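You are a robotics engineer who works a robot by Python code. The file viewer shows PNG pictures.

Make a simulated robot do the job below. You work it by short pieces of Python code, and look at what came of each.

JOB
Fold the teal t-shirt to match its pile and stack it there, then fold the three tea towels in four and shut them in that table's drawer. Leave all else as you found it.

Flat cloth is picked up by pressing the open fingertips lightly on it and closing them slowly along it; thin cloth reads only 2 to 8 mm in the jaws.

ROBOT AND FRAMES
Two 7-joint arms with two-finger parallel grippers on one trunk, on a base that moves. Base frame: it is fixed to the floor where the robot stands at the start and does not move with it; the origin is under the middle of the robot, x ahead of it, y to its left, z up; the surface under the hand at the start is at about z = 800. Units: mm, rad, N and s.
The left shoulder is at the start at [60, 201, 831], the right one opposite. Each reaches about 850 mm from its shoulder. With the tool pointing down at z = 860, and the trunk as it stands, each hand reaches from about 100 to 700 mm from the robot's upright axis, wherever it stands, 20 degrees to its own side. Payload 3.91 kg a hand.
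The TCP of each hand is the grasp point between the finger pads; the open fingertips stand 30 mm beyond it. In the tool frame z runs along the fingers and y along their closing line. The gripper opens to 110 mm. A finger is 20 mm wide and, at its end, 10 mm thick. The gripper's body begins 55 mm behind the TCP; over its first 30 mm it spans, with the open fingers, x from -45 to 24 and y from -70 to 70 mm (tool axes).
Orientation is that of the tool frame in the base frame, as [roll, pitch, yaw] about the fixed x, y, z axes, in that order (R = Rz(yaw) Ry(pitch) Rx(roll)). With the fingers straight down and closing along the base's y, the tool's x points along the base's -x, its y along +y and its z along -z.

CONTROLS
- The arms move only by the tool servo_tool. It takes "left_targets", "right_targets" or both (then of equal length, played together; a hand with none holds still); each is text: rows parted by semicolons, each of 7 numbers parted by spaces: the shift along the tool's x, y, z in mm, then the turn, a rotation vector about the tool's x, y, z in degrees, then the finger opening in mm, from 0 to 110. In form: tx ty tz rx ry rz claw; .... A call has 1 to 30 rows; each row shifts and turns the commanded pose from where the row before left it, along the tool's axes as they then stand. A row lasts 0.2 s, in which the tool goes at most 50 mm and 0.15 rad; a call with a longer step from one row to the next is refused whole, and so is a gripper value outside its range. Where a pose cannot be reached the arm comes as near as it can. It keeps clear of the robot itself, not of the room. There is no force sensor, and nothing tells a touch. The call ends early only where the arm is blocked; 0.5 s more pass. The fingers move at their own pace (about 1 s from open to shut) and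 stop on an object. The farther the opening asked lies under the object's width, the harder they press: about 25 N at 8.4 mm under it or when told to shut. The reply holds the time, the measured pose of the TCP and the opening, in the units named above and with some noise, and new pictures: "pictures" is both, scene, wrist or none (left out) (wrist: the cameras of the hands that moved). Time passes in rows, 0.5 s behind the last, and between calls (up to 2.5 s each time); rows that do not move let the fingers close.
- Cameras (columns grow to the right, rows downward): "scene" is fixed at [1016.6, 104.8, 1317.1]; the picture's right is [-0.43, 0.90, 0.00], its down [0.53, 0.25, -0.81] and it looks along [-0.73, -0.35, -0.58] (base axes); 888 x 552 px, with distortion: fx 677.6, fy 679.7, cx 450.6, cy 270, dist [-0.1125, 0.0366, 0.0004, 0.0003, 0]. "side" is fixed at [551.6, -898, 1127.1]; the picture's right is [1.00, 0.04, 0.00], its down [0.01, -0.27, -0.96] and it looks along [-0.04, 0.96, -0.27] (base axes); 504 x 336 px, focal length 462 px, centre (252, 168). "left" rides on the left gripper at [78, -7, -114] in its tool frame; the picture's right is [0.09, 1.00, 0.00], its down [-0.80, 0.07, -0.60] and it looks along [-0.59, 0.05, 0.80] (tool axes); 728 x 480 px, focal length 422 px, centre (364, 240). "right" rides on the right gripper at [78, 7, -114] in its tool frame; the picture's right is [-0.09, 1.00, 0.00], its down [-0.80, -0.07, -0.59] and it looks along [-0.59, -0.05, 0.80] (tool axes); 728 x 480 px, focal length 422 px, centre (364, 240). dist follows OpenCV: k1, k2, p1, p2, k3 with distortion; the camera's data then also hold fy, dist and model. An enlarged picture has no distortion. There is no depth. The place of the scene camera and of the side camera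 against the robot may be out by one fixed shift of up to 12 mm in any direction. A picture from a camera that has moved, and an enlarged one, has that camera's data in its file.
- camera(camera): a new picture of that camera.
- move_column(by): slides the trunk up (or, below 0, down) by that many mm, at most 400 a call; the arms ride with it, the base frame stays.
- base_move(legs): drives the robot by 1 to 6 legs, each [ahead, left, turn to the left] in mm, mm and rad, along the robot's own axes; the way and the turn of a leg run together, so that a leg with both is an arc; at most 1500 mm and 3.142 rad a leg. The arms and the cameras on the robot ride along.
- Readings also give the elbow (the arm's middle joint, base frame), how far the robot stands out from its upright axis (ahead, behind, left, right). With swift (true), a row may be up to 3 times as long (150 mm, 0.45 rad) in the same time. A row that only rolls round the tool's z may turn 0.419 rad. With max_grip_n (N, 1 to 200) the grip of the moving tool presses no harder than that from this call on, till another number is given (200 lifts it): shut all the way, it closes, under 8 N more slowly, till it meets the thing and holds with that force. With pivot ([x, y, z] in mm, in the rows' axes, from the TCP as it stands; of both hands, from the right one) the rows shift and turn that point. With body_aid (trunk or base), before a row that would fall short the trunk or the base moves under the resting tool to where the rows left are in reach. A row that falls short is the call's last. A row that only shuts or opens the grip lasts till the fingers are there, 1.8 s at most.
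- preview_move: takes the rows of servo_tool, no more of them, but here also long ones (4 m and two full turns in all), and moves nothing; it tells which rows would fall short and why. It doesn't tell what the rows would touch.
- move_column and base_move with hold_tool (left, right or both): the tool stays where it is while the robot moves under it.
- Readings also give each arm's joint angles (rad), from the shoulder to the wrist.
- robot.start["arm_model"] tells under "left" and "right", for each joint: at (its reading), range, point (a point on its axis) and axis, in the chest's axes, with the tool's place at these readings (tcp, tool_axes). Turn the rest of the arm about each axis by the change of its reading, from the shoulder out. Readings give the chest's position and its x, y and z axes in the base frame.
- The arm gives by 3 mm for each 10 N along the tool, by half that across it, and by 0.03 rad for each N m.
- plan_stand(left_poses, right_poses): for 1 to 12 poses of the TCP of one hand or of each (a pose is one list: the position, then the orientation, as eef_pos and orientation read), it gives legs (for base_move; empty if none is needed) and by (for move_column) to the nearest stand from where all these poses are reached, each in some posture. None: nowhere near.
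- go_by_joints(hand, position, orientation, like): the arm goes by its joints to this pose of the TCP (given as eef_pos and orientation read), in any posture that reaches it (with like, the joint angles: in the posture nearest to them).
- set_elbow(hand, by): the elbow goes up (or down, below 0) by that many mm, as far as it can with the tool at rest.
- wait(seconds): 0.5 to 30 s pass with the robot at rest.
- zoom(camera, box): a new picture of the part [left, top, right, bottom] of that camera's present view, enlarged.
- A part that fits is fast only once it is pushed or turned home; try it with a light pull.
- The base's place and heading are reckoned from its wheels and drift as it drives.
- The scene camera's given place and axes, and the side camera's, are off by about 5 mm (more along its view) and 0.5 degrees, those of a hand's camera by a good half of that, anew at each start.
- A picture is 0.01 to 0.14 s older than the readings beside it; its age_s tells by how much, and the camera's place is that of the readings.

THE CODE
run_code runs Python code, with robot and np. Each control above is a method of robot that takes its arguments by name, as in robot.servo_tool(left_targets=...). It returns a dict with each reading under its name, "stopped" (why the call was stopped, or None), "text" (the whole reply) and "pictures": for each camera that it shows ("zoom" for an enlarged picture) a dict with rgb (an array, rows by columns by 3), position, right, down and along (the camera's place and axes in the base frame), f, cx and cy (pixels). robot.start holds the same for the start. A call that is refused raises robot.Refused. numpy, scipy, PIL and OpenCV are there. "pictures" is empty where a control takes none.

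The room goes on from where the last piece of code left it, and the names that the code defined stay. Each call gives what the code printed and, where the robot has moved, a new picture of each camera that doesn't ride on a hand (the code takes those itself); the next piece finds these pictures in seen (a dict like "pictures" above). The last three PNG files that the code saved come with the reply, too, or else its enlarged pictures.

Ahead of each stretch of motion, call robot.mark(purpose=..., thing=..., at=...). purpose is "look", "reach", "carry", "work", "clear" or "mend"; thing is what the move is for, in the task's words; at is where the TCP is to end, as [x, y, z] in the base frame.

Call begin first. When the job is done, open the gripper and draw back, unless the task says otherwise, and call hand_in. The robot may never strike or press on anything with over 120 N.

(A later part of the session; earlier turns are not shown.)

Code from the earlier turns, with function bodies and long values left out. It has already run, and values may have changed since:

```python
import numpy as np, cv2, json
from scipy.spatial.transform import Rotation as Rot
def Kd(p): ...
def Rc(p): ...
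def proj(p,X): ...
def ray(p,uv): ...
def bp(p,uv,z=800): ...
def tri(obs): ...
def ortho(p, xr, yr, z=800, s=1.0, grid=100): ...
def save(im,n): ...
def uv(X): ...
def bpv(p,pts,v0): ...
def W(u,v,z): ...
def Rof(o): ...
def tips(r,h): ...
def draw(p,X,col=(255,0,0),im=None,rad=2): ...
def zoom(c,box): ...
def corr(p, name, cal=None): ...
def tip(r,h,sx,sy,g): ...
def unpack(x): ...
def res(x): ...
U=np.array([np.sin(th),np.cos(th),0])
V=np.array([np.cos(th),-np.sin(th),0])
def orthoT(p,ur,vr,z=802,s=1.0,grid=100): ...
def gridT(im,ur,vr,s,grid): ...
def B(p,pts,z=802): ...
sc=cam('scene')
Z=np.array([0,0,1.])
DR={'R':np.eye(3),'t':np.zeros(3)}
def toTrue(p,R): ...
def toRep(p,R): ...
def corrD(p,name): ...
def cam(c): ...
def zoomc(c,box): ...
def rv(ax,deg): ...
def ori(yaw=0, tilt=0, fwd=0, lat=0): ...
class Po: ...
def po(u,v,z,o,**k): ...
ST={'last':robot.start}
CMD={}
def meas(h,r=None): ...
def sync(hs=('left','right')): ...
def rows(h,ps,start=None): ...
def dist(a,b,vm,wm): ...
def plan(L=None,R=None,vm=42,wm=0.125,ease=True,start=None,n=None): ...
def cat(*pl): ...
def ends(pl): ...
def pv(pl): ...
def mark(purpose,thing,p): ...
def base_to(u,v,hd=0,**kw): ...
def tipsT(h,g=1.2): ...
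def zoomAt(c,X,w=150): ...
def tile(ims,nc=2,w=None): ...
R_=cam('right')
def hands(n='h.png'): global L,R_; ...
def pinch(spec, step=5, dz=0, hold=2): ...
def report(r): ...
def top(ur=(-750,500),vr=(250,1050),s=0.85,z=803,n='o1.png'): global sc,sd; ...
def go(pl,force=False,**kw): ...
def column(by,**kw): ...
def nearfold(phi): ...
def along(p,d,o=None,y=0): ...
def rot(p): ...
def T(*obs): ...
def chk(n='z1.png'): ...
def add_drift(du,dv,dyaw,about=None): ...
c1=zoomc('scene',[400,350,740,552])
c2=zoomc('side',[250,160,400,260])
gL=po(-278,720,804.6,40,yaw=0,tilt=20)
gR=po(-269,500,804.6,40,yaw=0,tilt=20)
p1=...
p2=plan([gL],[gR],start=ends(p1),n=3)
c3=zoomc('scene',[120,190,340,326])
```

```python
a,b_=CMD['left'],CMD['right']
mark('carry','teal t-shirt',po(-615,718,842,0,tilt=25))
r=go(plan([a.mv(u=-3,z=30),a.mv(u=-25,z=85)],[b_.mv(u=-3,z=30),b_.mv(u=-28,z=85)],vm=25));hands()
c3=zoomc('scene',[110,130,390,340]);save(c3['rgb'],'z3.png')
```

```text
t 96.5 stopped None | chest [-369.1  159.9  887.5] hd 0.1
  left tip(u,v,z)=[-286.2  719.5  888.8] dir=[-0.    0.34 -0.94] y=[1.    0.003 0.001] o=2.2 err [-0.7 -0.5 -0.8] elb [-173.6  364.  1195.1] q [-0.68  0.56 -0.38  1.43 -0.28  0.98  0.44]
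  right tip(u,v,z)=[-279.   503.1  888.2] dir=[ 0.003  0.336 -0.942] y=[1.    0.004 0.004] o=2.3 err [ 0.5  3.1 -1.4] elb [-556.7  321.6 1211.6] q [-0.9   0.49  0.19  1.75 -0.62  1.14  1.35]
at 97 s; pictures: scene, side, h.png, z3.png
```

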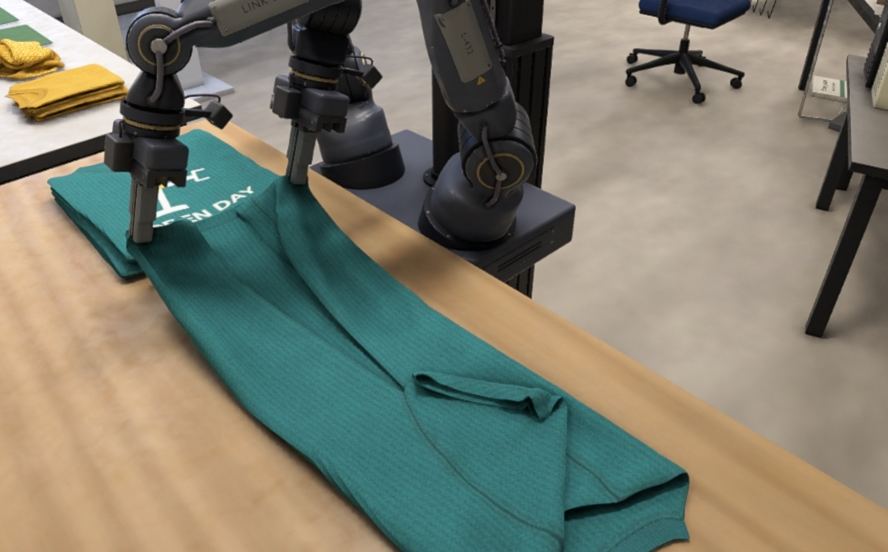

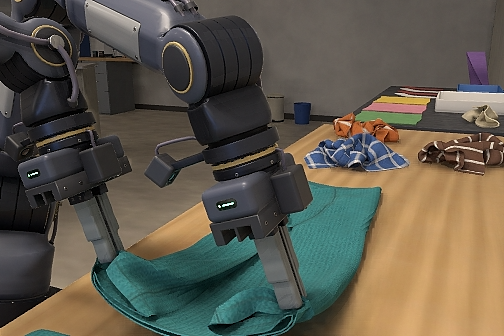

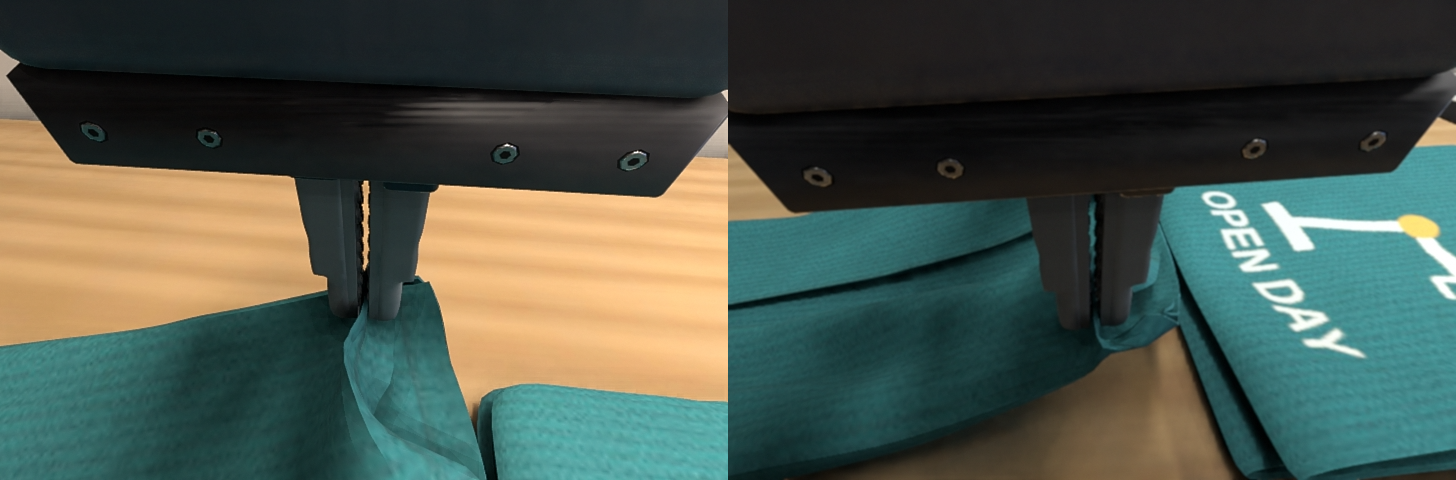

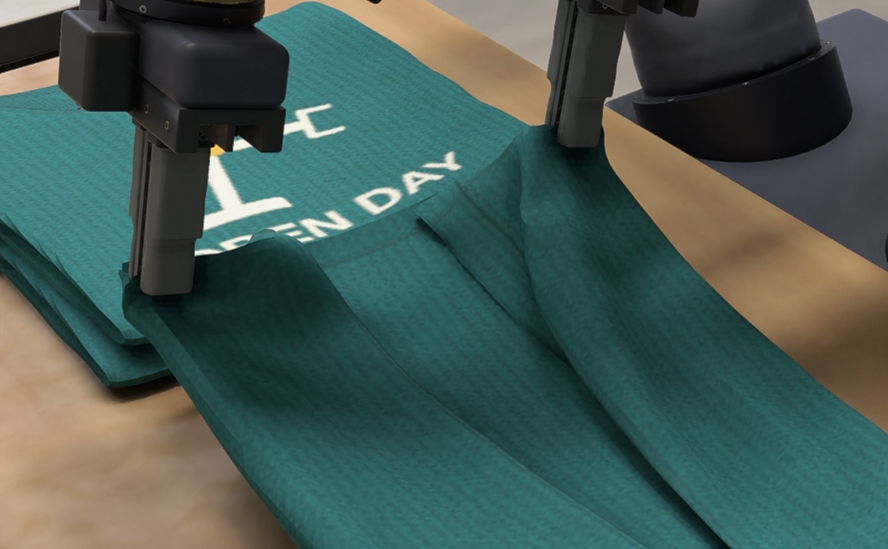

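```python
Lw=[po(-350,730,965,0,tilt=22),po(-470,733,995,0,tilt=25,lat=-8),po(-575,732,935,0,tilt=26,lat=-14),po(-610,728,885,0,tilt=26,lat=-14)]
Rw=[po(-345,488,965,0,tilt=20),po(-466,485,995,0,tilt=18,lat=-5),po(-571,485,935,0,tilt=18,lat=-8),po(-606,488,885,0,tilt=18,lat=-8)]
r=go(plan(Lw,Rw,vm=30));hands();top()
```

```text
t 100.9 stopped None | chest [-371.2  159.7  888.7] hd 0.1
  left tip(u,v,z)=[-609.9  728.5  885.2] dir=[-0.217  0.44  -0.871] y=[ 0.971  0.003 -0.24 ] o=2.2 err [0.1 0.5 0.2] elb [-343.   404.9 1115.1] q [-0.93  1.1  -0.28  0.8  -0.18  1.01  0.88]
  right tip(u,v,z)=[-606.3  490.   883.2] dir=[-0.126  0.313 -0.941] y=[ 0.991 -0.001 -0.133] o=2.3 err [-0.3  2.  -1.8] elb [-721.6  155.8 1181.3] q [-0.51 -0.24 -0.14  2.21 -0.67  1.11  0.58]
at 101 s; pictures: scene, side, h.png, o1.png
```

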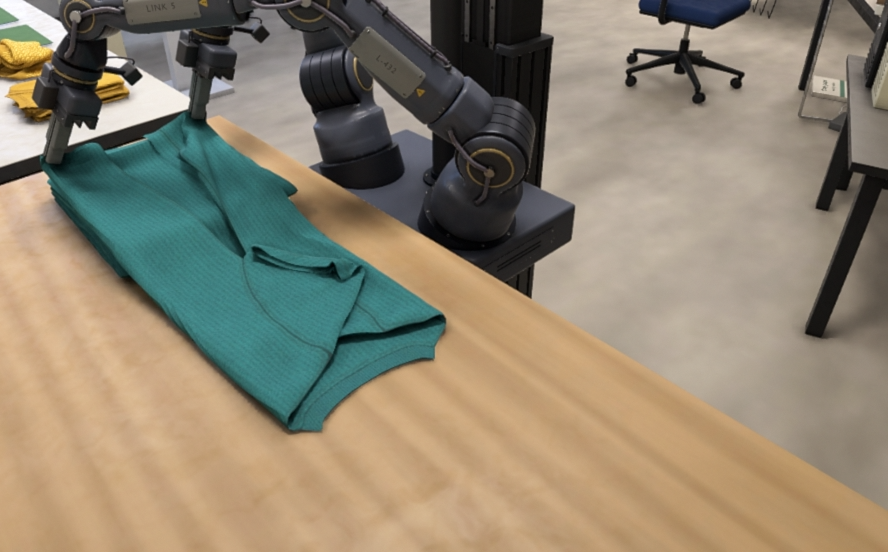

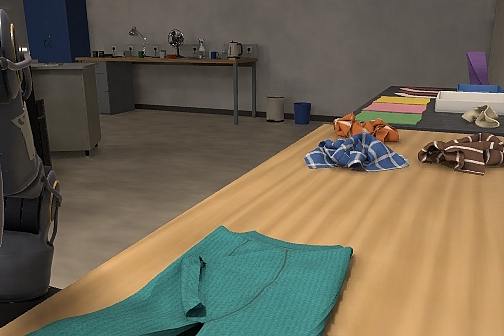

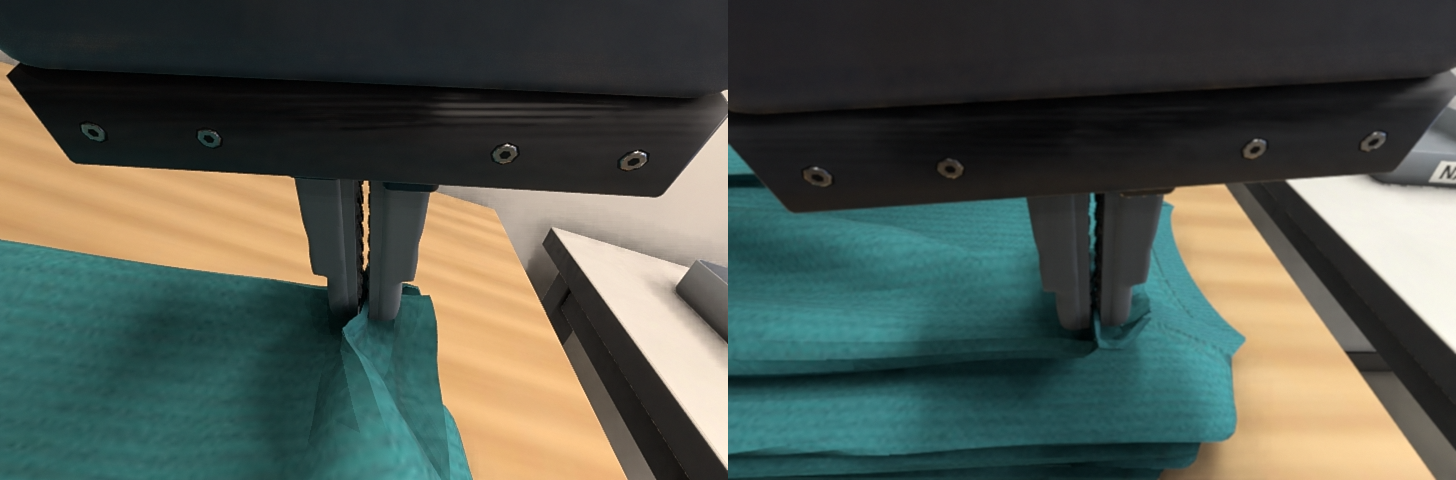

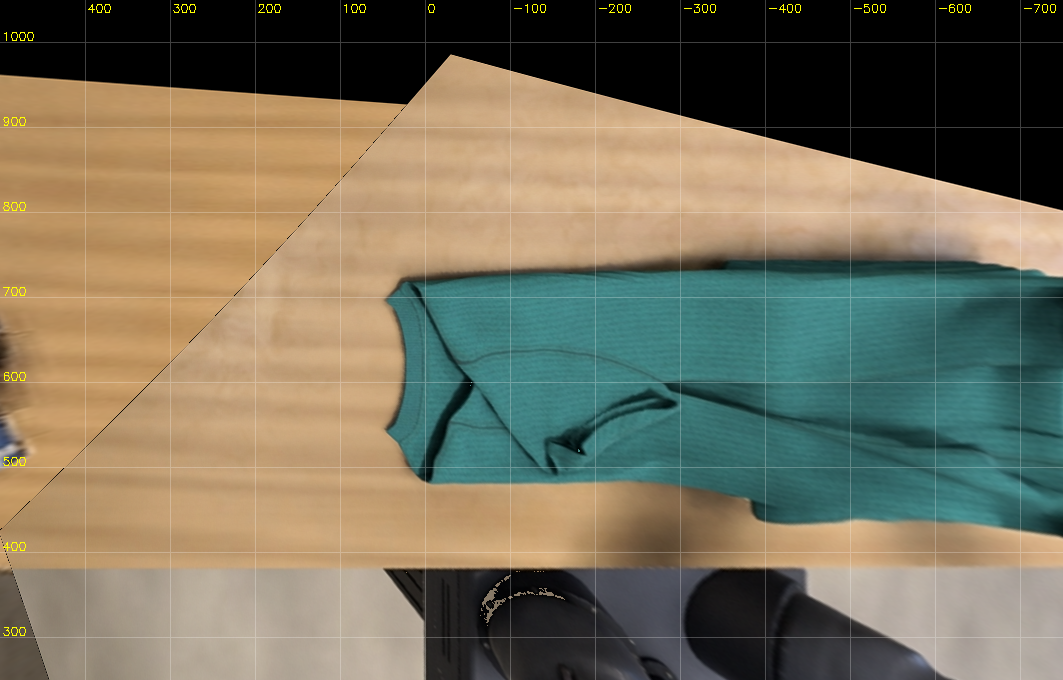

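```python
a=po(-624,722,850,0,tilt=26,lat=-8);b_=po(-622,493,848,0,tilt=18,lat=-4)
r=go(plan([a],[b_],vm=16))
p2=plan([along(a,0,30,y=-8).mv(z=2)],[along(b_,0,30,y=-8).mv(z=1)],n=3,ease=False)
e=ends(p2)
p3=plan([e['left'].mv(z=35,u=2),po(-500,690,945,40,tilt=22,yaw=-5)],[e['right'].mv(z=35,u=2),po(-510,470,935,40,tilt=18,yaw=-5)],start=e,vm=36)
mark('clear','teal t-shirt',ends(p3)['left'])
r=go(cat(p2,p3));hands();top()
c3=zoomc('scene',[30,90,330,300]);save(c3['rgb'],'z3.png')
```

```text
t 102.4 stopped None | chest [-371.2  159.6  888.7] hd 0.1
  left tip(u,v,z)=[-625.5  723.7  850.5] dir=[-0.127  0.44  -0.889] y=[ 0.99   0.003 -0.139] o=2.2 err [-1.5  1.7  0.5] elb [-372.6  404.2 1085.6] q [-0.96  1.22 -0.3   0.71 -0.21  1.08  0.9 ]
  right tip(u,v,z)=[-625.3  494.5  846.5] dir=[-0.066  0.306 -0.95 ] y=[ 0.998 -0.003 -0.07 ] o=2.3 err [-3.3  1.5 -1.5] elb [-712.4  155.4 1190.6] q [-0.45 -0.22 -0.27  2.28 -0.66  0.93  0.48]
t 105.2 stopped None | chest [-370.9  159.6  888.7] hd 0.1
  left tip(u,v,z)=[-500.7  691.5  946.1] dir=[-0.034  0.37  -0.928] y=[ 0.996  0.091 -0.001] o=42.8 err [-0.7  1.5  1.1] elb [-285.2  372.6 1168.2] q [-0.95  0.86 -0.31  0.98 -0.26  1.26  0.66]
  right tip(u,v,z)=[-511.7  472.8  933.2] dir=[-0.021  0.305 -0.952] y=[0.997 0.082 0.004] o=40.4 err [-1.7  2.8 -1.8] elb [-718.   173.4 1191.6] q [-0.59 -0.17  0.11  2.08 -0.49  1.26  0.88]
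at 105 s; pictures: scene, side, h.png, o1.png, z3.png
```

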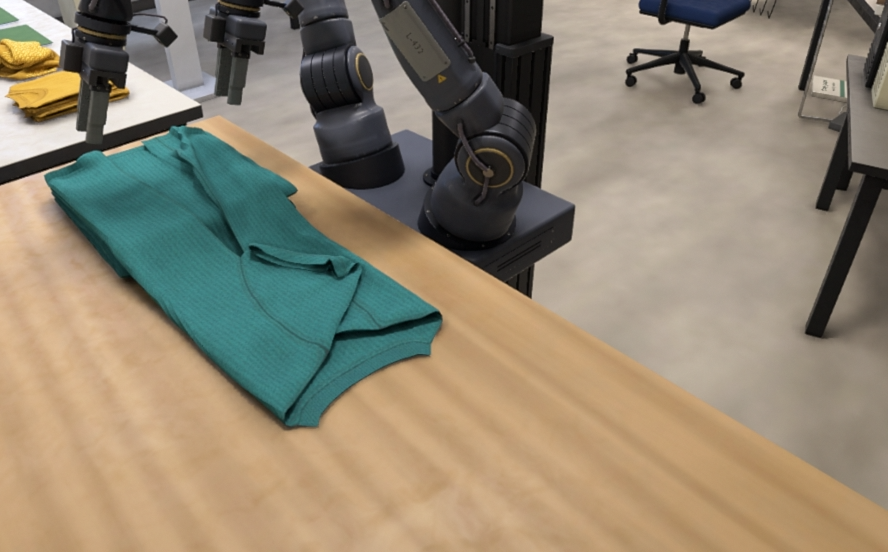

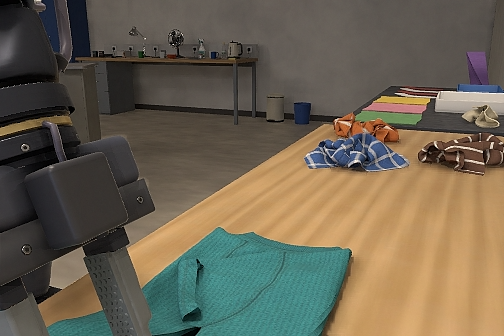

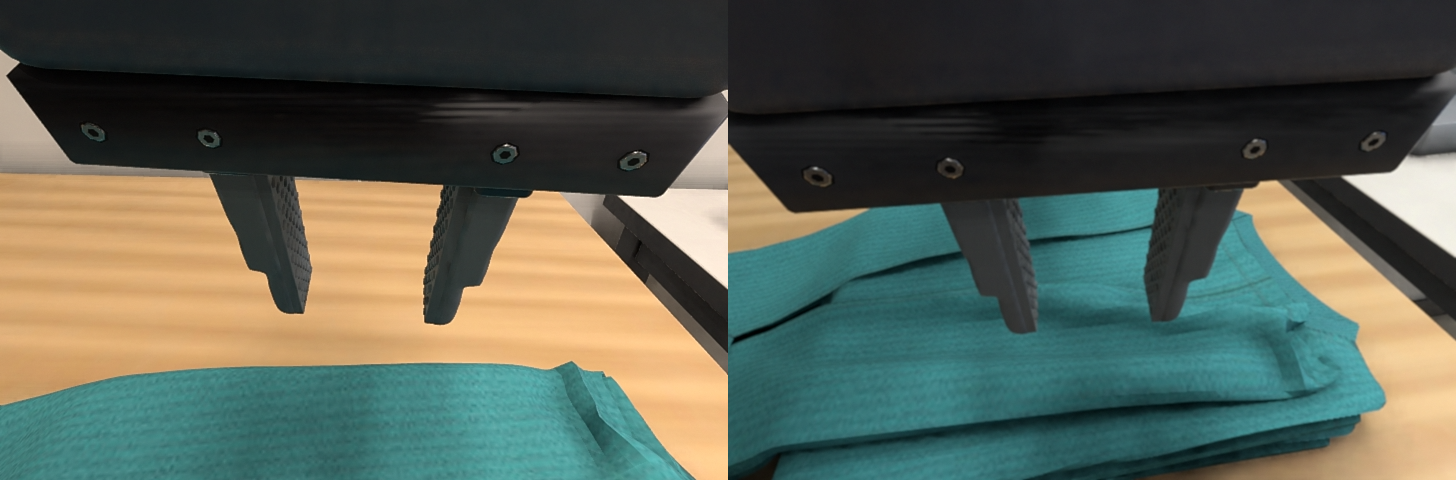

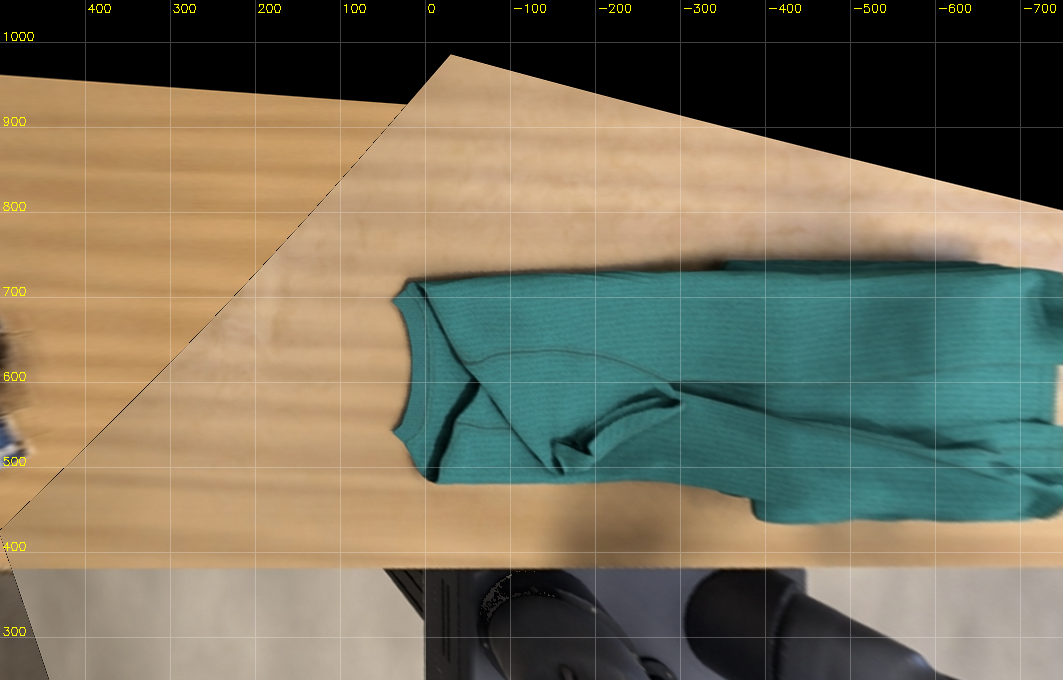

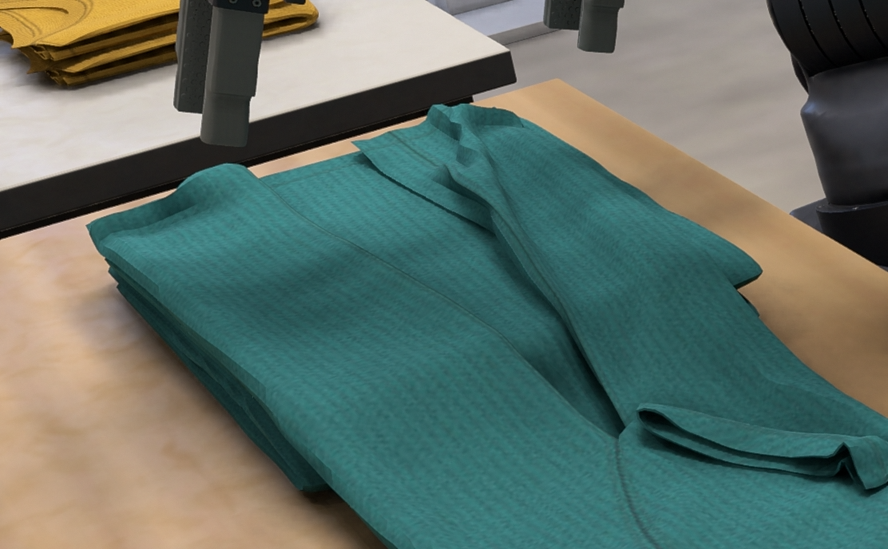

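```python
AM={h:{k:np.array(v,float) for k,v in robot.start['arm_model'][h].items()} for h in('left','right')}
def fk(h,q):
    m=AM[h];R=np.eye(3);t=np.zeros(3);pts=[];axs=[]
    for i in range(7):
        p=R@m['point'][i]+t;a=R@m['axis'][i];pts.append(p);axs.append(a)
        Ri=Rot.from_rotvec(a/np.linalg.norm(a)*(q[i]-m['at'][i])).as_matrix();R=Ri@R;t=Ri@(t-p)+p
    return R@m['tcp']+t,R@m['tool_axes'].T,np.array(pts),np.array(axs)
def chestT(st):
    u,v,hd,z=st;return W(u,v,z),rv(Z,hd)@np.array([V,U,Z]).T
def stand():
    r=ST['last'];c=uv(DR['R']@np.array(r['chest position'])+DR['t'])[0];ax=DR['R']@np.array(r['chest axes'][0])
    return (c[0],c[1],np.degrees(np.arctan2(ax@U,ax@V)),c[2])
def ik(h,P_,st,q0,it=60):
    c,Rc_=chestT(st);p=Rc_.T@(P_.tcp-c);R=Rc_.T@P_.R;q=np.array(q0,float);lo,hi=AM[h]['range'].T
    for _ in range(it):
        t,Rt,pts,axs=fk(h,q);e=np.r_[(p-t)/300,Rot.from_matrix(R@Rt.T).as_rotvec()]
        if np.abs(e).max()<5e-4: break
        J=np.vstack([np.cross(axs,t-pts).T/300,axs.T]);w=np.ones(7)
        for _2 in range(3):
            Jw=J*w;dq=w*(Jw.T@np.linalg.solve(Jw@Jw.T+1e-3*np.eye(6),e));bad=((q<=lo+1e-6)&(dq<0))|((q>=hi-1e-6)&(dq>0))
            if not bad.any(): break
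            w[bad]=0
        q=np.clip(q+dq*min(1,0.25/np.abs(dq).max()),lo,hi)
    t,Rt,pts,axs=fk(h,q)
    return q,max(np.linalg.norm(p-t),200*np.linalg.norm(Rot.from_matrix(R@Rt.T).as_rotvec())),pts@Rc_.T+c
def caps(pts,P_):
    R=P_.R;t=P_.tcp;T_=lambda *x:t+R@np.array(x,float)
    return [(pts[1],pts[3],55),(pts[3],pts[5],50),(pts[5],T_(0,0,-110),48),(T_(-10,-35,-78),T_(-10,35,-78),38),(T_(85,0,-122),T_(85,0,-122),28),(T_(0,0,-55),T_(0,0,25),12+P_.o/2)]
def segd(a,b,c,d):
    s=np.linspace(0,1,9)[:,None];A=a+(b-a)*s;e=d-c;k=np.clip((A-c)@e/(e@e+1e-9),0,1)[:,None]
    return np.linalg.norm(A-(c+k*e),axis=1).min()
def sim(steps,q=None,every=1):
    # steps: list of (stand,leftPose,rightPose)
    q=q or {h:np.array(ST['last'][h+'_joint angles']) for h in AM};q=dict(q)
    for i,(st,l,r_) in enumerate(steps):
        s='';C={}
        for h,P_ in(('left',l),('right',r_)):
            q[h],e,pts=ik(h,P_,st,q[h]);C[h]=caps(pts,P_)
            s+=' %s e%.0f q%s elb%s |'%(h[0],e,np.round(q[h],1),uv(pts[3])[0].astype(int))
        d=min(segd(a[0],a[1],b[0],b[1])-a[2]-b[2] for a in C['left'] for b in C['right'])
        if i%every==0 or i==len(steps)-1: print(i,s,'gap %.0f'%d)
    return q
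np.set_printoptions(linewidth=200,suppress=True)
c3=zoomc('scene',[250,280,470,440]);save(c3['rgb'],'z3.png')
c2=zoomc('side',[190,210,370,300]);save(cv2.resize(c2['rgb'],None,fx=2,fy=2,interpolation=cv2.INTER_CUBIC),'z2.png')
st1=(-85,140,-20,889);st2=(-420,140,-20,889)
for dz in (0,110):
    s1=st1[:3]+(889+dz,);s2=st2[:3]+(889+dz,);print('dz',dz)
    sim([(s1,po(-80,690,930,30,tilt=15),po(-100,480,930,30,tilt=20)),(s1,po(16,700,803,30,tilt=12),po(-3,515,803,30,tilt=25)),
     (s1,po(-80,700,930,0,tilt=20),po(-100,515,930,0,tilt=28)),(s1,po(-160,700,1040,0,tilt=28),po(-180,515,1040,0,tilt=35)),
     (s2,po(-495,700,1040,0,tilt=28,lat=10),po(-515,515,1040,0,tilt=35,lat=10)),(s2,po(-650,700,865,0,tilt=25,lat=20),po(-635,515,865,0,tilt=30,lat=25))])
```

```text
dz 0
0  l e0 q[-0.7  0.4 -0.5  1.5 -0.3  1.2  0.6] elb[  81  367 1211] | r e0 q[-0.8  0.4  0.3  1.7 -0.6  1.2  1. ] elb[-339  209 1213] | gap 44
1  l e0 q[-0.4  0.4 -0.6  1.7 -0.2  0.8  0.4] elb[  95  399 1199] | r e0 q[-1.   0.8  0.2  1.7 -0.9  0.9  1.4] elb[-235  288 1180] | gap 23
2  l e0 q[-0.7  0.4 -0.6  1.5 -0.4  1.1  0.6] elb[  82  360 1213] | r e0 q[-0.8  0.4  0.3  1.7 -0.7  1.   1.1] elb[-334  213 1213] | gap 30
3  l e0 q[-0.9  0.5 -0.5  1.2 -0.4  1.3  0.7] elb[  42  354 1212] | r e0 q[-0.7  0.2  0.3  1.7 -0.6  1.2  0.8] elb[-382  142 1215] | gap 26
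4  l e0 q[-0.9  0.6 -0.6  1.1 -0.5  1.4  0.7] elb[-323  359 1205] | r e0 q[-0.6  0.1  0.3  1.7 -0.5  1.   0.7] elb[-727  125 1212] | gap 21
5  l e0 q[-0.8  1.2 -0.5  0.7 -0.4  1.5  0.9] elb[-481  405 1092] | r e0 q[-0.2  0.1  0.   2.1  0.3  0.5 -0.3] elb[-744  129 1207] | gap 24
dz 110
0  l e0 q[-0.6  0.5 -0.5  1.7 -0.3  0.8  0.6] elb[  55  393 1310] | r e0 q[-0.8  0.5  0.3  1.9 -0.7  0.8  1.2] elb[-317  246 1314] | gap 52
1  l e0 q[-0.2  0.6 -0.5  1.8 -0.2  0.5  0.4] elb[  67  460 1274] | r e0 q[-1.1  1.   0.1  1.8 -1.1  0.6  1.6] elb[-179  317 1253] | gap 30
2  l e0 q[-0.7  0.5 -0.6  1.7 -0.3  0.7  0.7] elb[  47  385 1312] | r e0 q[-0.9  0.6  0.2  1.9 -0.9  0.7  1.3] elb[-303  248 1314] | gap 30
3  l e0 q[-0.9  0.5 -0.7  1.5 -0.4  1.   0.8] elb[  27  351 1320] | r e0 q[-0.7  0.2  0.2  2.  -0.8  0.9  1. ] elb[-375  155 1326] | gap 26
4  l e0 q[-0.9  0.6 -0.7  1.4 -0.4  1.1  0.8] elb[-339  353 1313] | r e0 q[-0.6  0.2  0.2  2.  -0.6  0.7  0.9] elb[-722  139 1323] | gap 26
5  l e0 q[-0.8  1.3 -0.6  0.9 -0.3  1.2  1. ] elb[-505  403 1172] | r e0 q[ 0.4  0.4  0.5  2.2 -0.1  0.2 -0.1] elb[-817  199 1270] | gap 24
at 105 s; pictures: z3.png, z2.png
```

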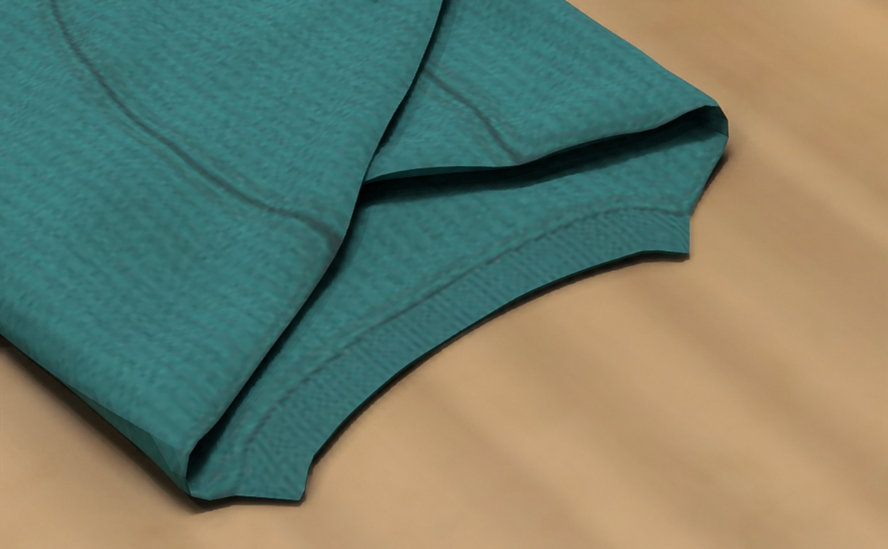

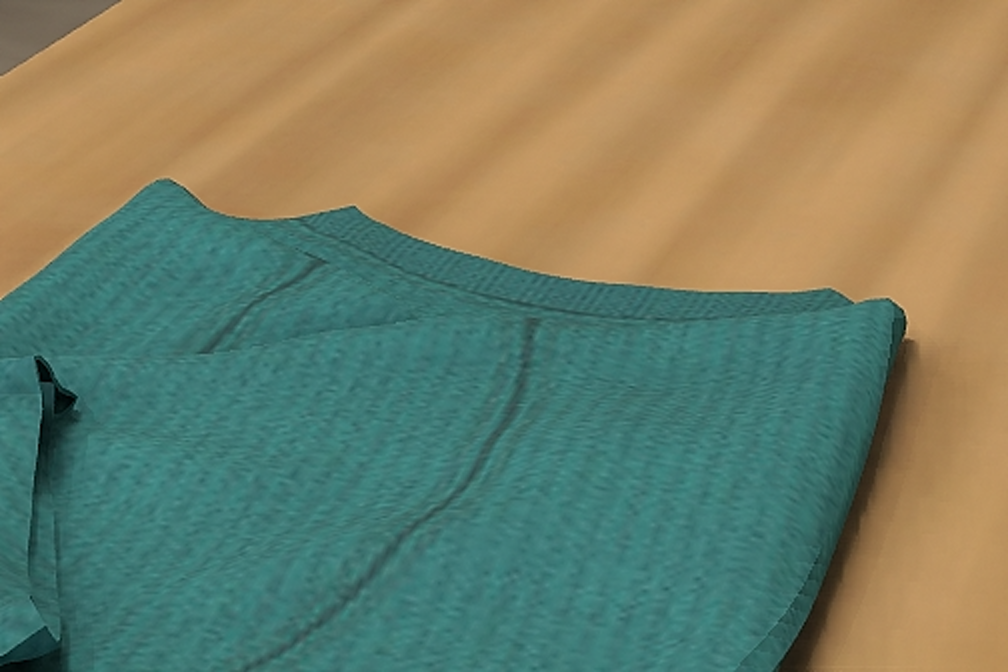

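```python
print(B(c3,[(728,135),(690,215),(689,255),(303,500),(240,495),(200,497)],803),B(c3,[(700,108),(620,138),(200,450),(230,412)],812))
gL=po(9,700,801.6,32,tilt=8,lat=-3.5);gR=po(-9,521,804.4,28,tilt=26,lat=-3.5)
mark('reach','teal t-shirt',gL)
r=base_to(-85,140,-20)
r=go(plan([po(-150,690,925,34,tilt=10,yaw=-8),gL.mv(z=45)],[po(-160,480,925,30,tilt=24,yaw=-8),gR.mv(z=45)]))
chk();hands()
```

```text
[[  4.2 490.5 803. ]
 [ 26.2 528.7 803. ]
 [ 40.7 542.3 803. ]
 [ 40.6 695.7 803. ]
 [ 26.2 708.2 803. ]
 [ 18.7 717.1 803. ]] [[ -5.6 494.9 812. ]
 [-12.5 526.3 812. ]
 [ 10.9 710.7 812. ]
 [  4.  695.7 812. ]]
leg [-68.559 279.832  -0.354]
t 107.3 stopped None | chest [-87.1 137.7 889.1] hd -20.5
  left tip(u,v,z)=[-392.9  591.3  944.7] dir=[-0.16   0.336 -0.928] y=[0.902 0.432 0.001] o=39.9 err [0. 0. 0.] elb [ -81.4  368.8 1166.4] q [-0.95  0.86 -0.31  0.97 -0.26  1.26  0.66]
  right tip(u,v,z)=[-326.2  381.9  934.4] dir=[-0.126  0.279 -0.952] y=[0.906 0.424 0.004] o=40.4 err [0. 0. 0.] elb [-407.4   36.  1188.4] q [-0.59 -0.17  0.11  2.08 -0.49  1.26  0.88]
t 111.0 stopped None | chest [-84.9 138.7 888.8] hd -20.4
  left tip(u,v,z)=[  7.9 699.8 847. ] dir=[-0.063  0.136 -0.989] y=[ 0.998  0.004 -0.063] o=32.1 err [-1.1 -0.2  0.4] elb [ 109.2  398.  1199. ] q [-0.35  0.36 -0.49  1.62 -0.18  1.02  0.31]
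  right tip(u,v,z)=[ -9.6 523.4 847.5] dir=[-0.053  0.438 -0.898] y=[ 0.998 -0.    -0.059] o=28.1 err [-0.6  2.4 -1.9] elb [-241.6  281.8 1183.9] q [-1.    0.76  0.26  1.61 -0.82  1.02  1.27]
at 111 s; pictures: scene, side, z1.png, h.png
```

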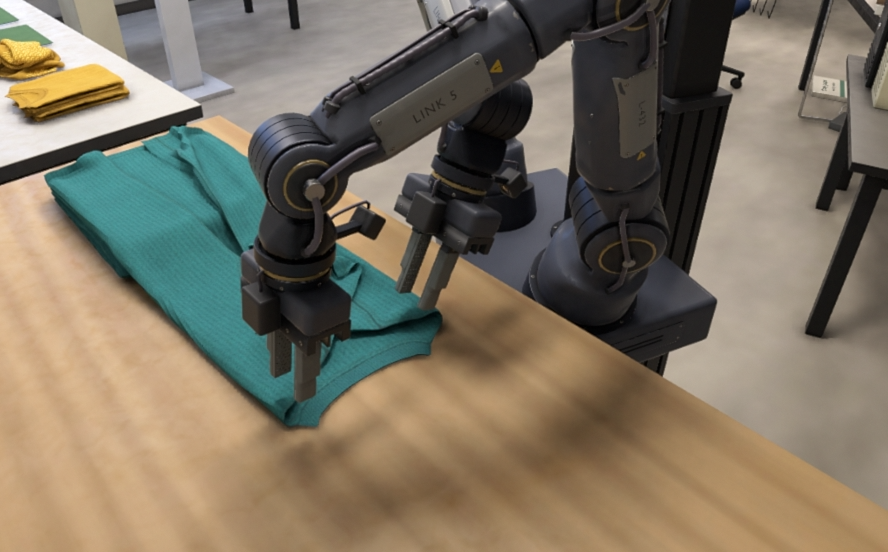

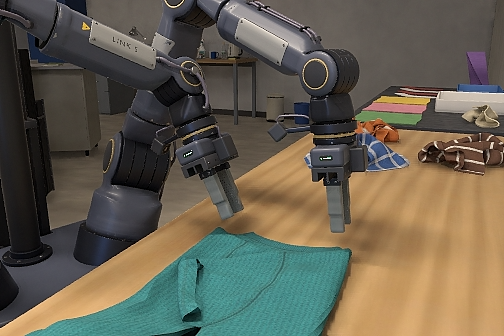

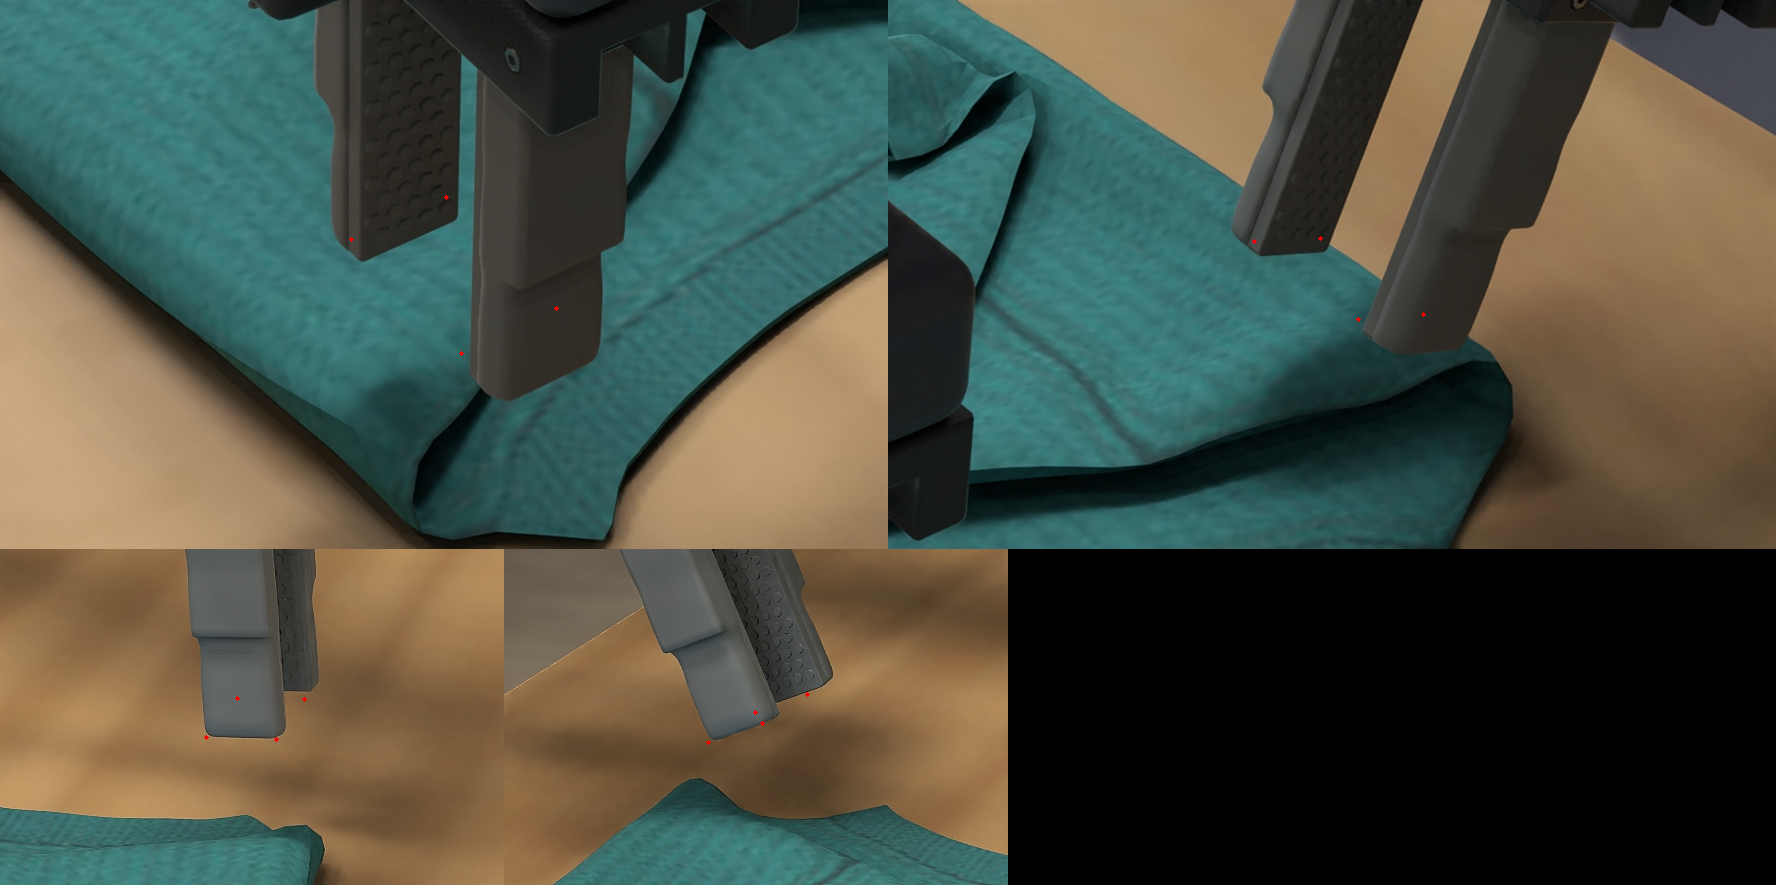

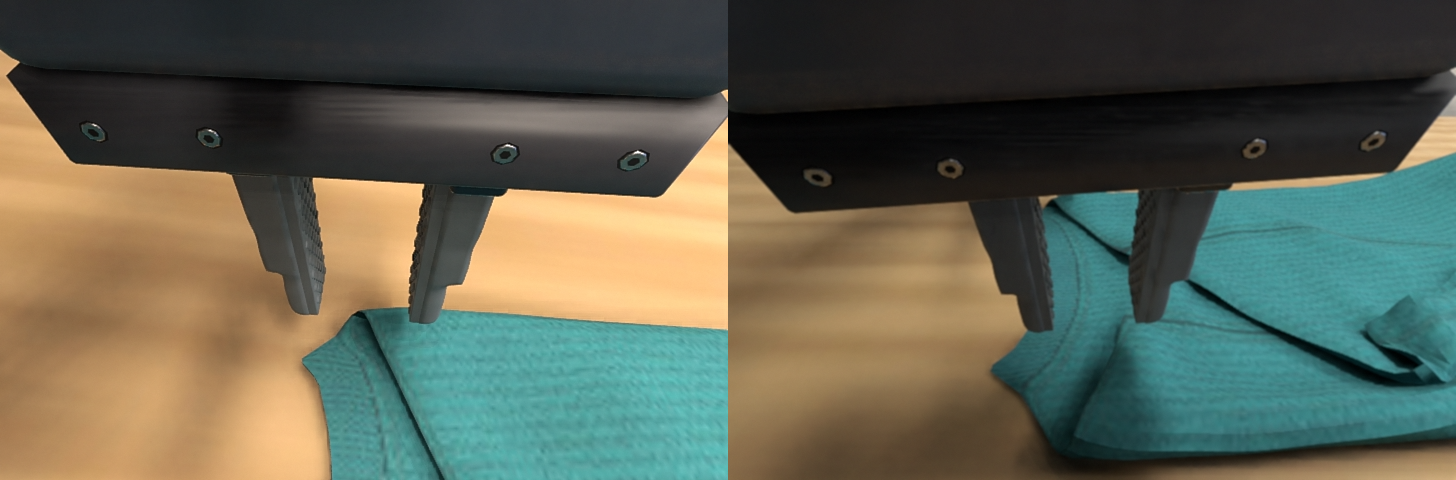

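```python
add_drift(4.5,1.5,0)
gL=po(11,700,801.6,32,tilt=8,lat=-3.5);gR=po(-4,520,805.5,28,tilt=26,lat=-3.5)
p1=plan([gL.mv(z=16)],[gR.mv(z=16)]);p2=plan([gL],[gR],start=ends(p1),n=3)
r=go(cat(p1,p2));hands()
c3=zoomc('scene',[250,280,470,440]);save(c3['rgb'],'z3.png')
```

```text
t 112.0 stopped None | chest [-80.4 139.7 889.2] hd -20.4
  left tip(u,v,z)=[ 11.  699.8 804.3] dir=[-0.063  0.138 -0.988] y=[ 0.998  0.005 -0.063] o=32.1 err [-0.  -0.2  2.7] elb [ 105.   418.9 1193.5] q [-0.31  0.41 -0.48  1.69 -0.17  0.89  0.3 ]
  right tip(u,v,z)=[ -2.7 522.  806.5] dir=[-0.052  0.441 -0.896] y=[ 0.998 -0.001 -0.059] o=28.1 err [1.3 2.  1. ] elb [-228.8  292.8 1177.9] q [-1.02  0.81  0.22  1.67 -0.87  0.92  1.36]
at 112 s; pictures: scene, side, h.png, z3.png
```

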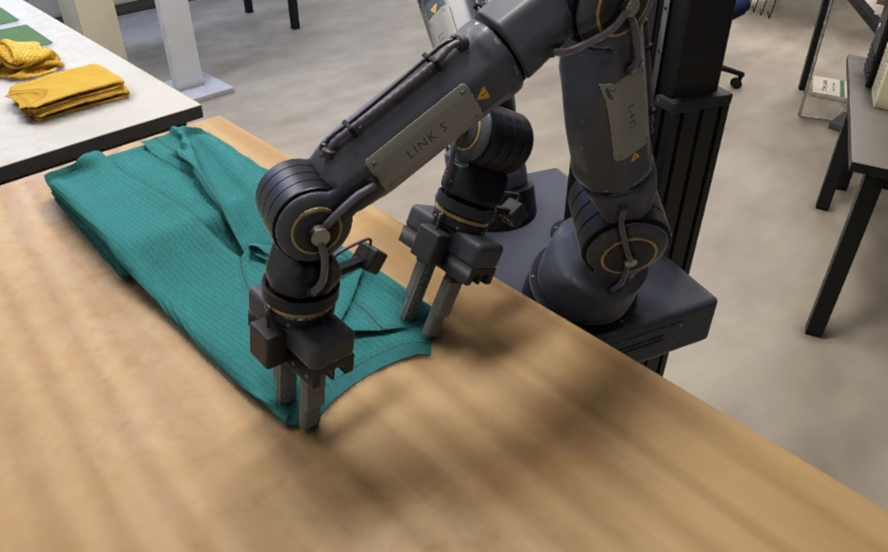

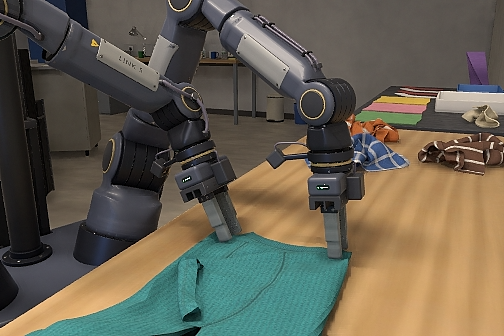

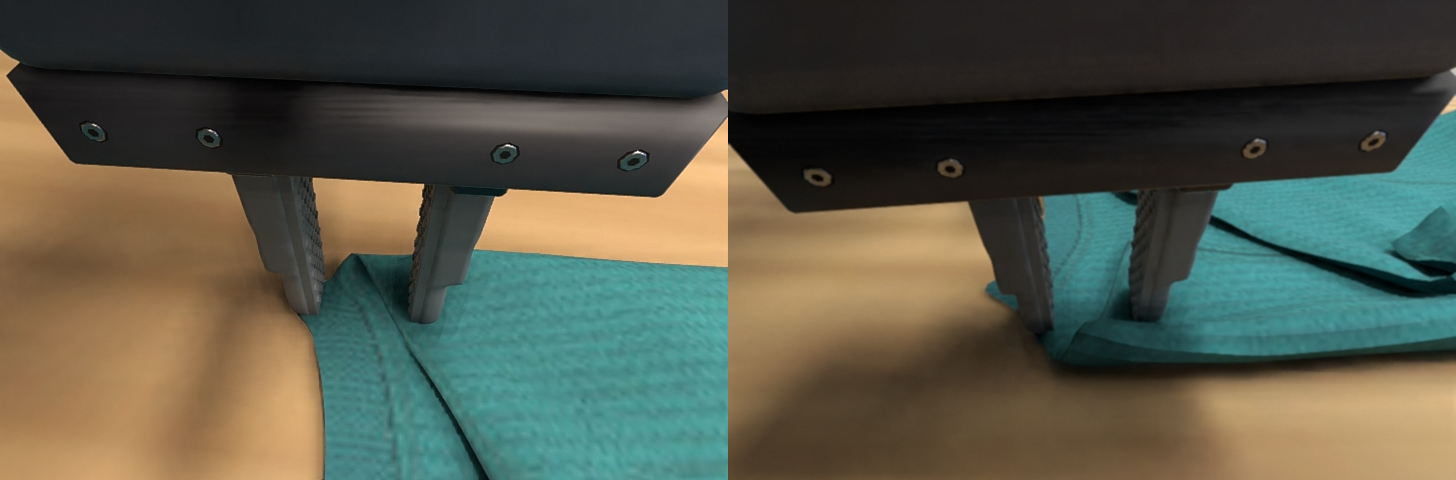

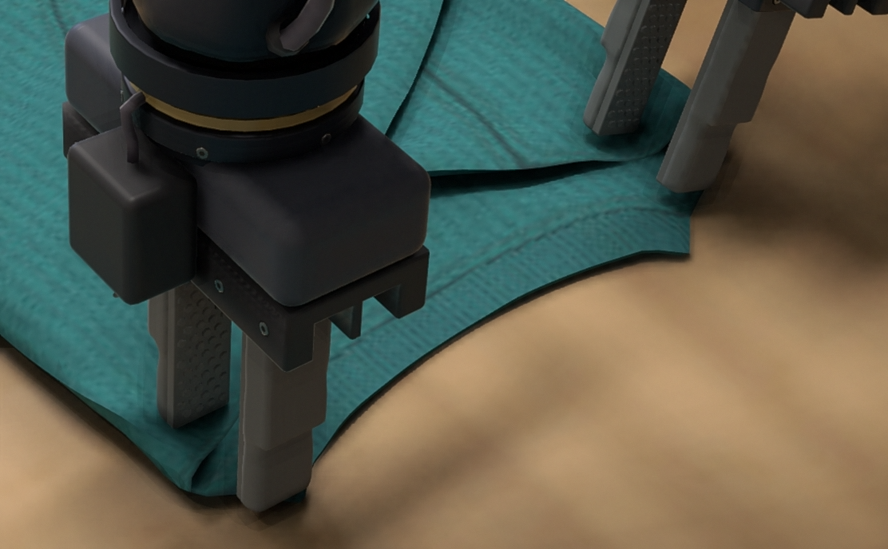

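```python
r=go(pinch({'left':-1,'right':-1},step=4,dz=-0.8));hands()
c3=zoomc('scene',[250,280,470,440]);save(c3['rgb'],'z3.png')
```

```text
t 114.8 stopped None | chest [-80.3 139.8 888.9] hd -20.4
  left tip(u,v,z)=[ -3.8 699.1 804.3] dir=[-0.067  0.138 -0.988] y=[ 0.998  0.003 -0.067] o=0.1 err [-1.3 -0.9  2.6] elb [  94.1  416.9 1196.2] q [-0.33  0.43 -0.48  1.68 -0.16  0.89  0.33]
  right tip(u,v,z)=[-13.4 521.4 808.6] dir=[-0.054  0.446 -0.894] y=[ 0.998 -0.001 -0.06 ] o=1.9 err [2.1 1.4 3.2] elb [-237.   288.5 1179.7] q [-1.01  0.78  0.21  1.71 -0.88  0.9   1.36]
at 115 s; pictures: scene, side, h.png, z3.png
```

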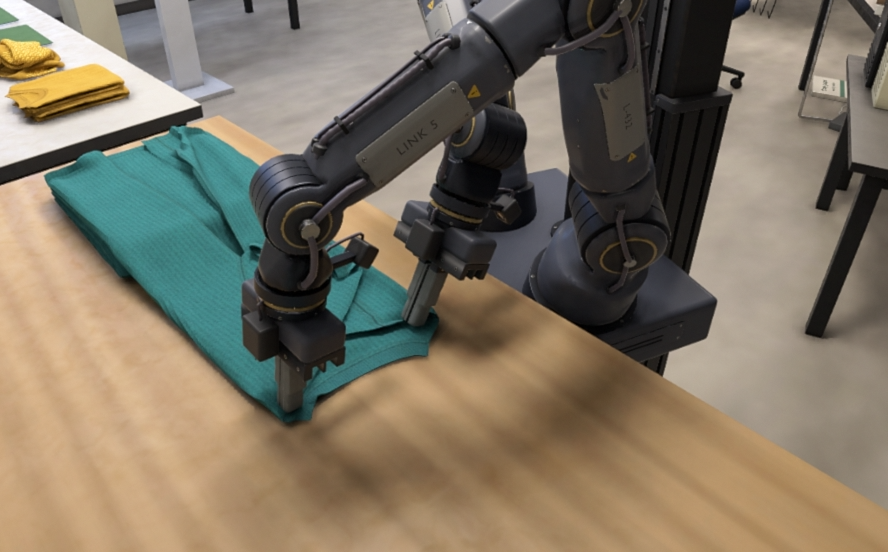

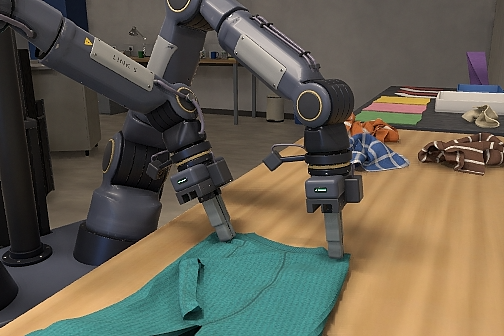

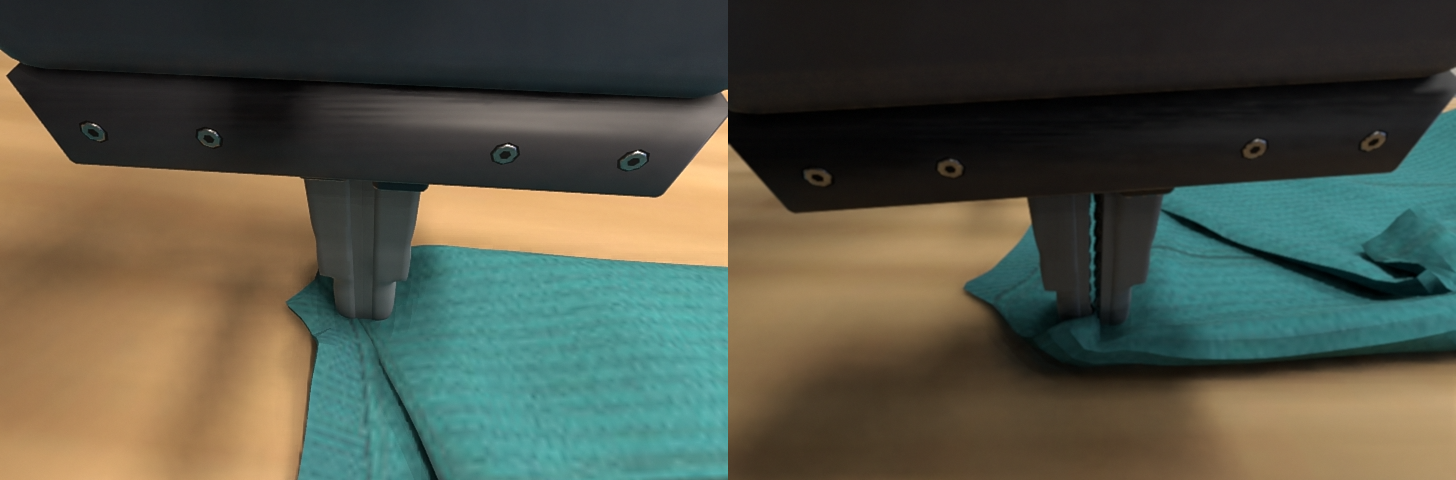

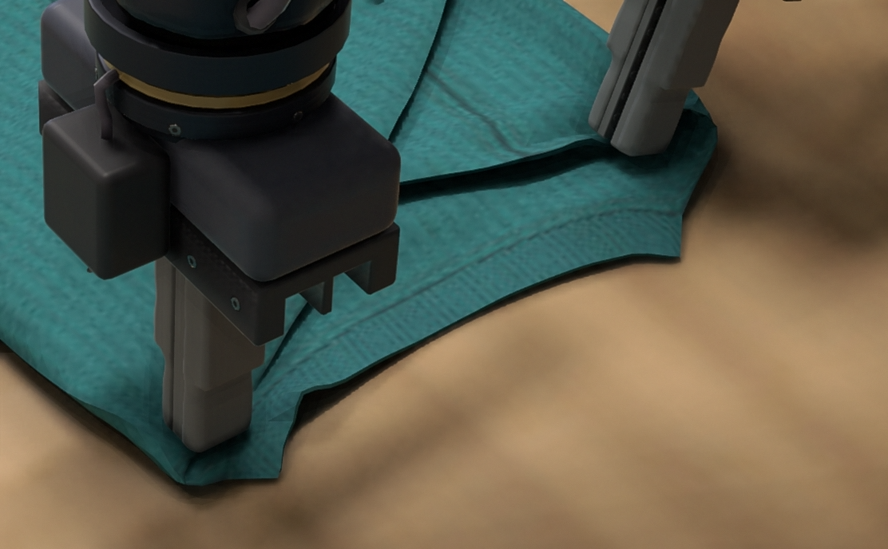

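```python
def pL(u,v,z,o,lat,fwd=0,yaw=90): return Po(W(u,v,z),rv(U,-fwd)@rv(V,lat)@ori(yaw=yaw),o)
s1=stand();s2=(-490,125,-25,889)
for s2 in [(-490,125,-20.4,889)]:
  for l0 in (-50,):
    seq=[(s1,pL(20,702,850,40,-10,yaw=30,fwd=5),pL(10,505,850,40,-10,yaw=30,fwd=15)),(s1,pL(20,702,850,40,-30,yaw=60),pL(10,501,850,40,-30,yaw=60)),(s1,pL(-12,702,811,40,l0),pL(-20,501,811,40,l0)),
     (s1,pL(-50,690,900,0,-35,fwd=5),pL(-60,515,900,0,-35,fwd=12)),(s1,pL(-150,690,1030,0,-5,fwd=15),pL(-160,515,1030,0,-5,fwd=25)),
     (s2,pL(-555,690,1030,0,-5,fwd=15),pL(-565,515,1030,0,-5,fwd=25)),(s2,pL(-600,690,950,0,25,fwd=15),pL(-605,515,950,0,25,fwd=22)),(s2,pL(-635,690,868,0,48,fwd=15),pL(-630,515,868,0,48,fwd=22))]
    sim(seq)
```

```text
0  l e0 q[-0.3  0.4 -0.6  1.6  0.   1.1  0.6] elb[ 118  398 1198] | r e0 q[-1.   0.9  0.4  1.4 -0.7  1.3  0.7] elb[-217  312 1162] | gap 6
1  l e0 q[-0.1  0.4 -0.6  1.5  0.4  1.2  0.8] elb[ 134  419 1186] | r e0 q[-1.   1.2  0.4  0.9 -0.8  1.9 -0. ] elb[-143  352 1093] | gap -13
2  l e0 q[ 0.1  0.5 -0.5  1.6  0.9  1.2  1. ] elb[ 138  461 1159] | r e0 q[-1.2  1.4  0.2  0.9 -0.8  2.  -0.6] elb[ -91  342 1057] | gap -10
3  l e0 q[-0.3  0.3 -0.6  1.6  0.5  1.1  1.4] elb[ 130  384 1202] | r e0 q[-1.1  1.   0.2  1.2 -0.8  1.8 -0.5] elb[-179  306 1153] | gap -16
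4  l e0 q[-0.8  0.5 -0.6  1.1 -0.1  1.5  2.1] elb[  35  369 1206] | r e0 q[-0.8  0.3  0.3  1.5 -0.6  1.4 -0.8] elb[-351  188 1215] | gap 21
5  l e0 q[-0.8  0.5 -0.6  1.  -0.1  1.5  2.1] elb[-378  364 1202] | r e0 q[-0.8  0.4  0.3  1.4 -0.6  1.4 -0.8] elb[-754  186 1213] | gap 16
6  l e0 q[-0.8  1.  -0.7  0.8 -0.3  1.7  2.2] elb[-505  391 1135] | r e0 q[-0.2  0.2  0.4  1.8 -0.   0.9 -1.4] elb[-813  148 1204] | gap 8
7  l e3 q[-0.7  1.5 -1.2  0.4 -0.   2.   2.2] elb[-595  418  994] | r e0 q[ 0.2  0.4  0.4  1.9  0.5  0.8 -2.2] elb[-867  193 1170] | gap -34
at 115 s; pictures: none, as the robot has not moved
```

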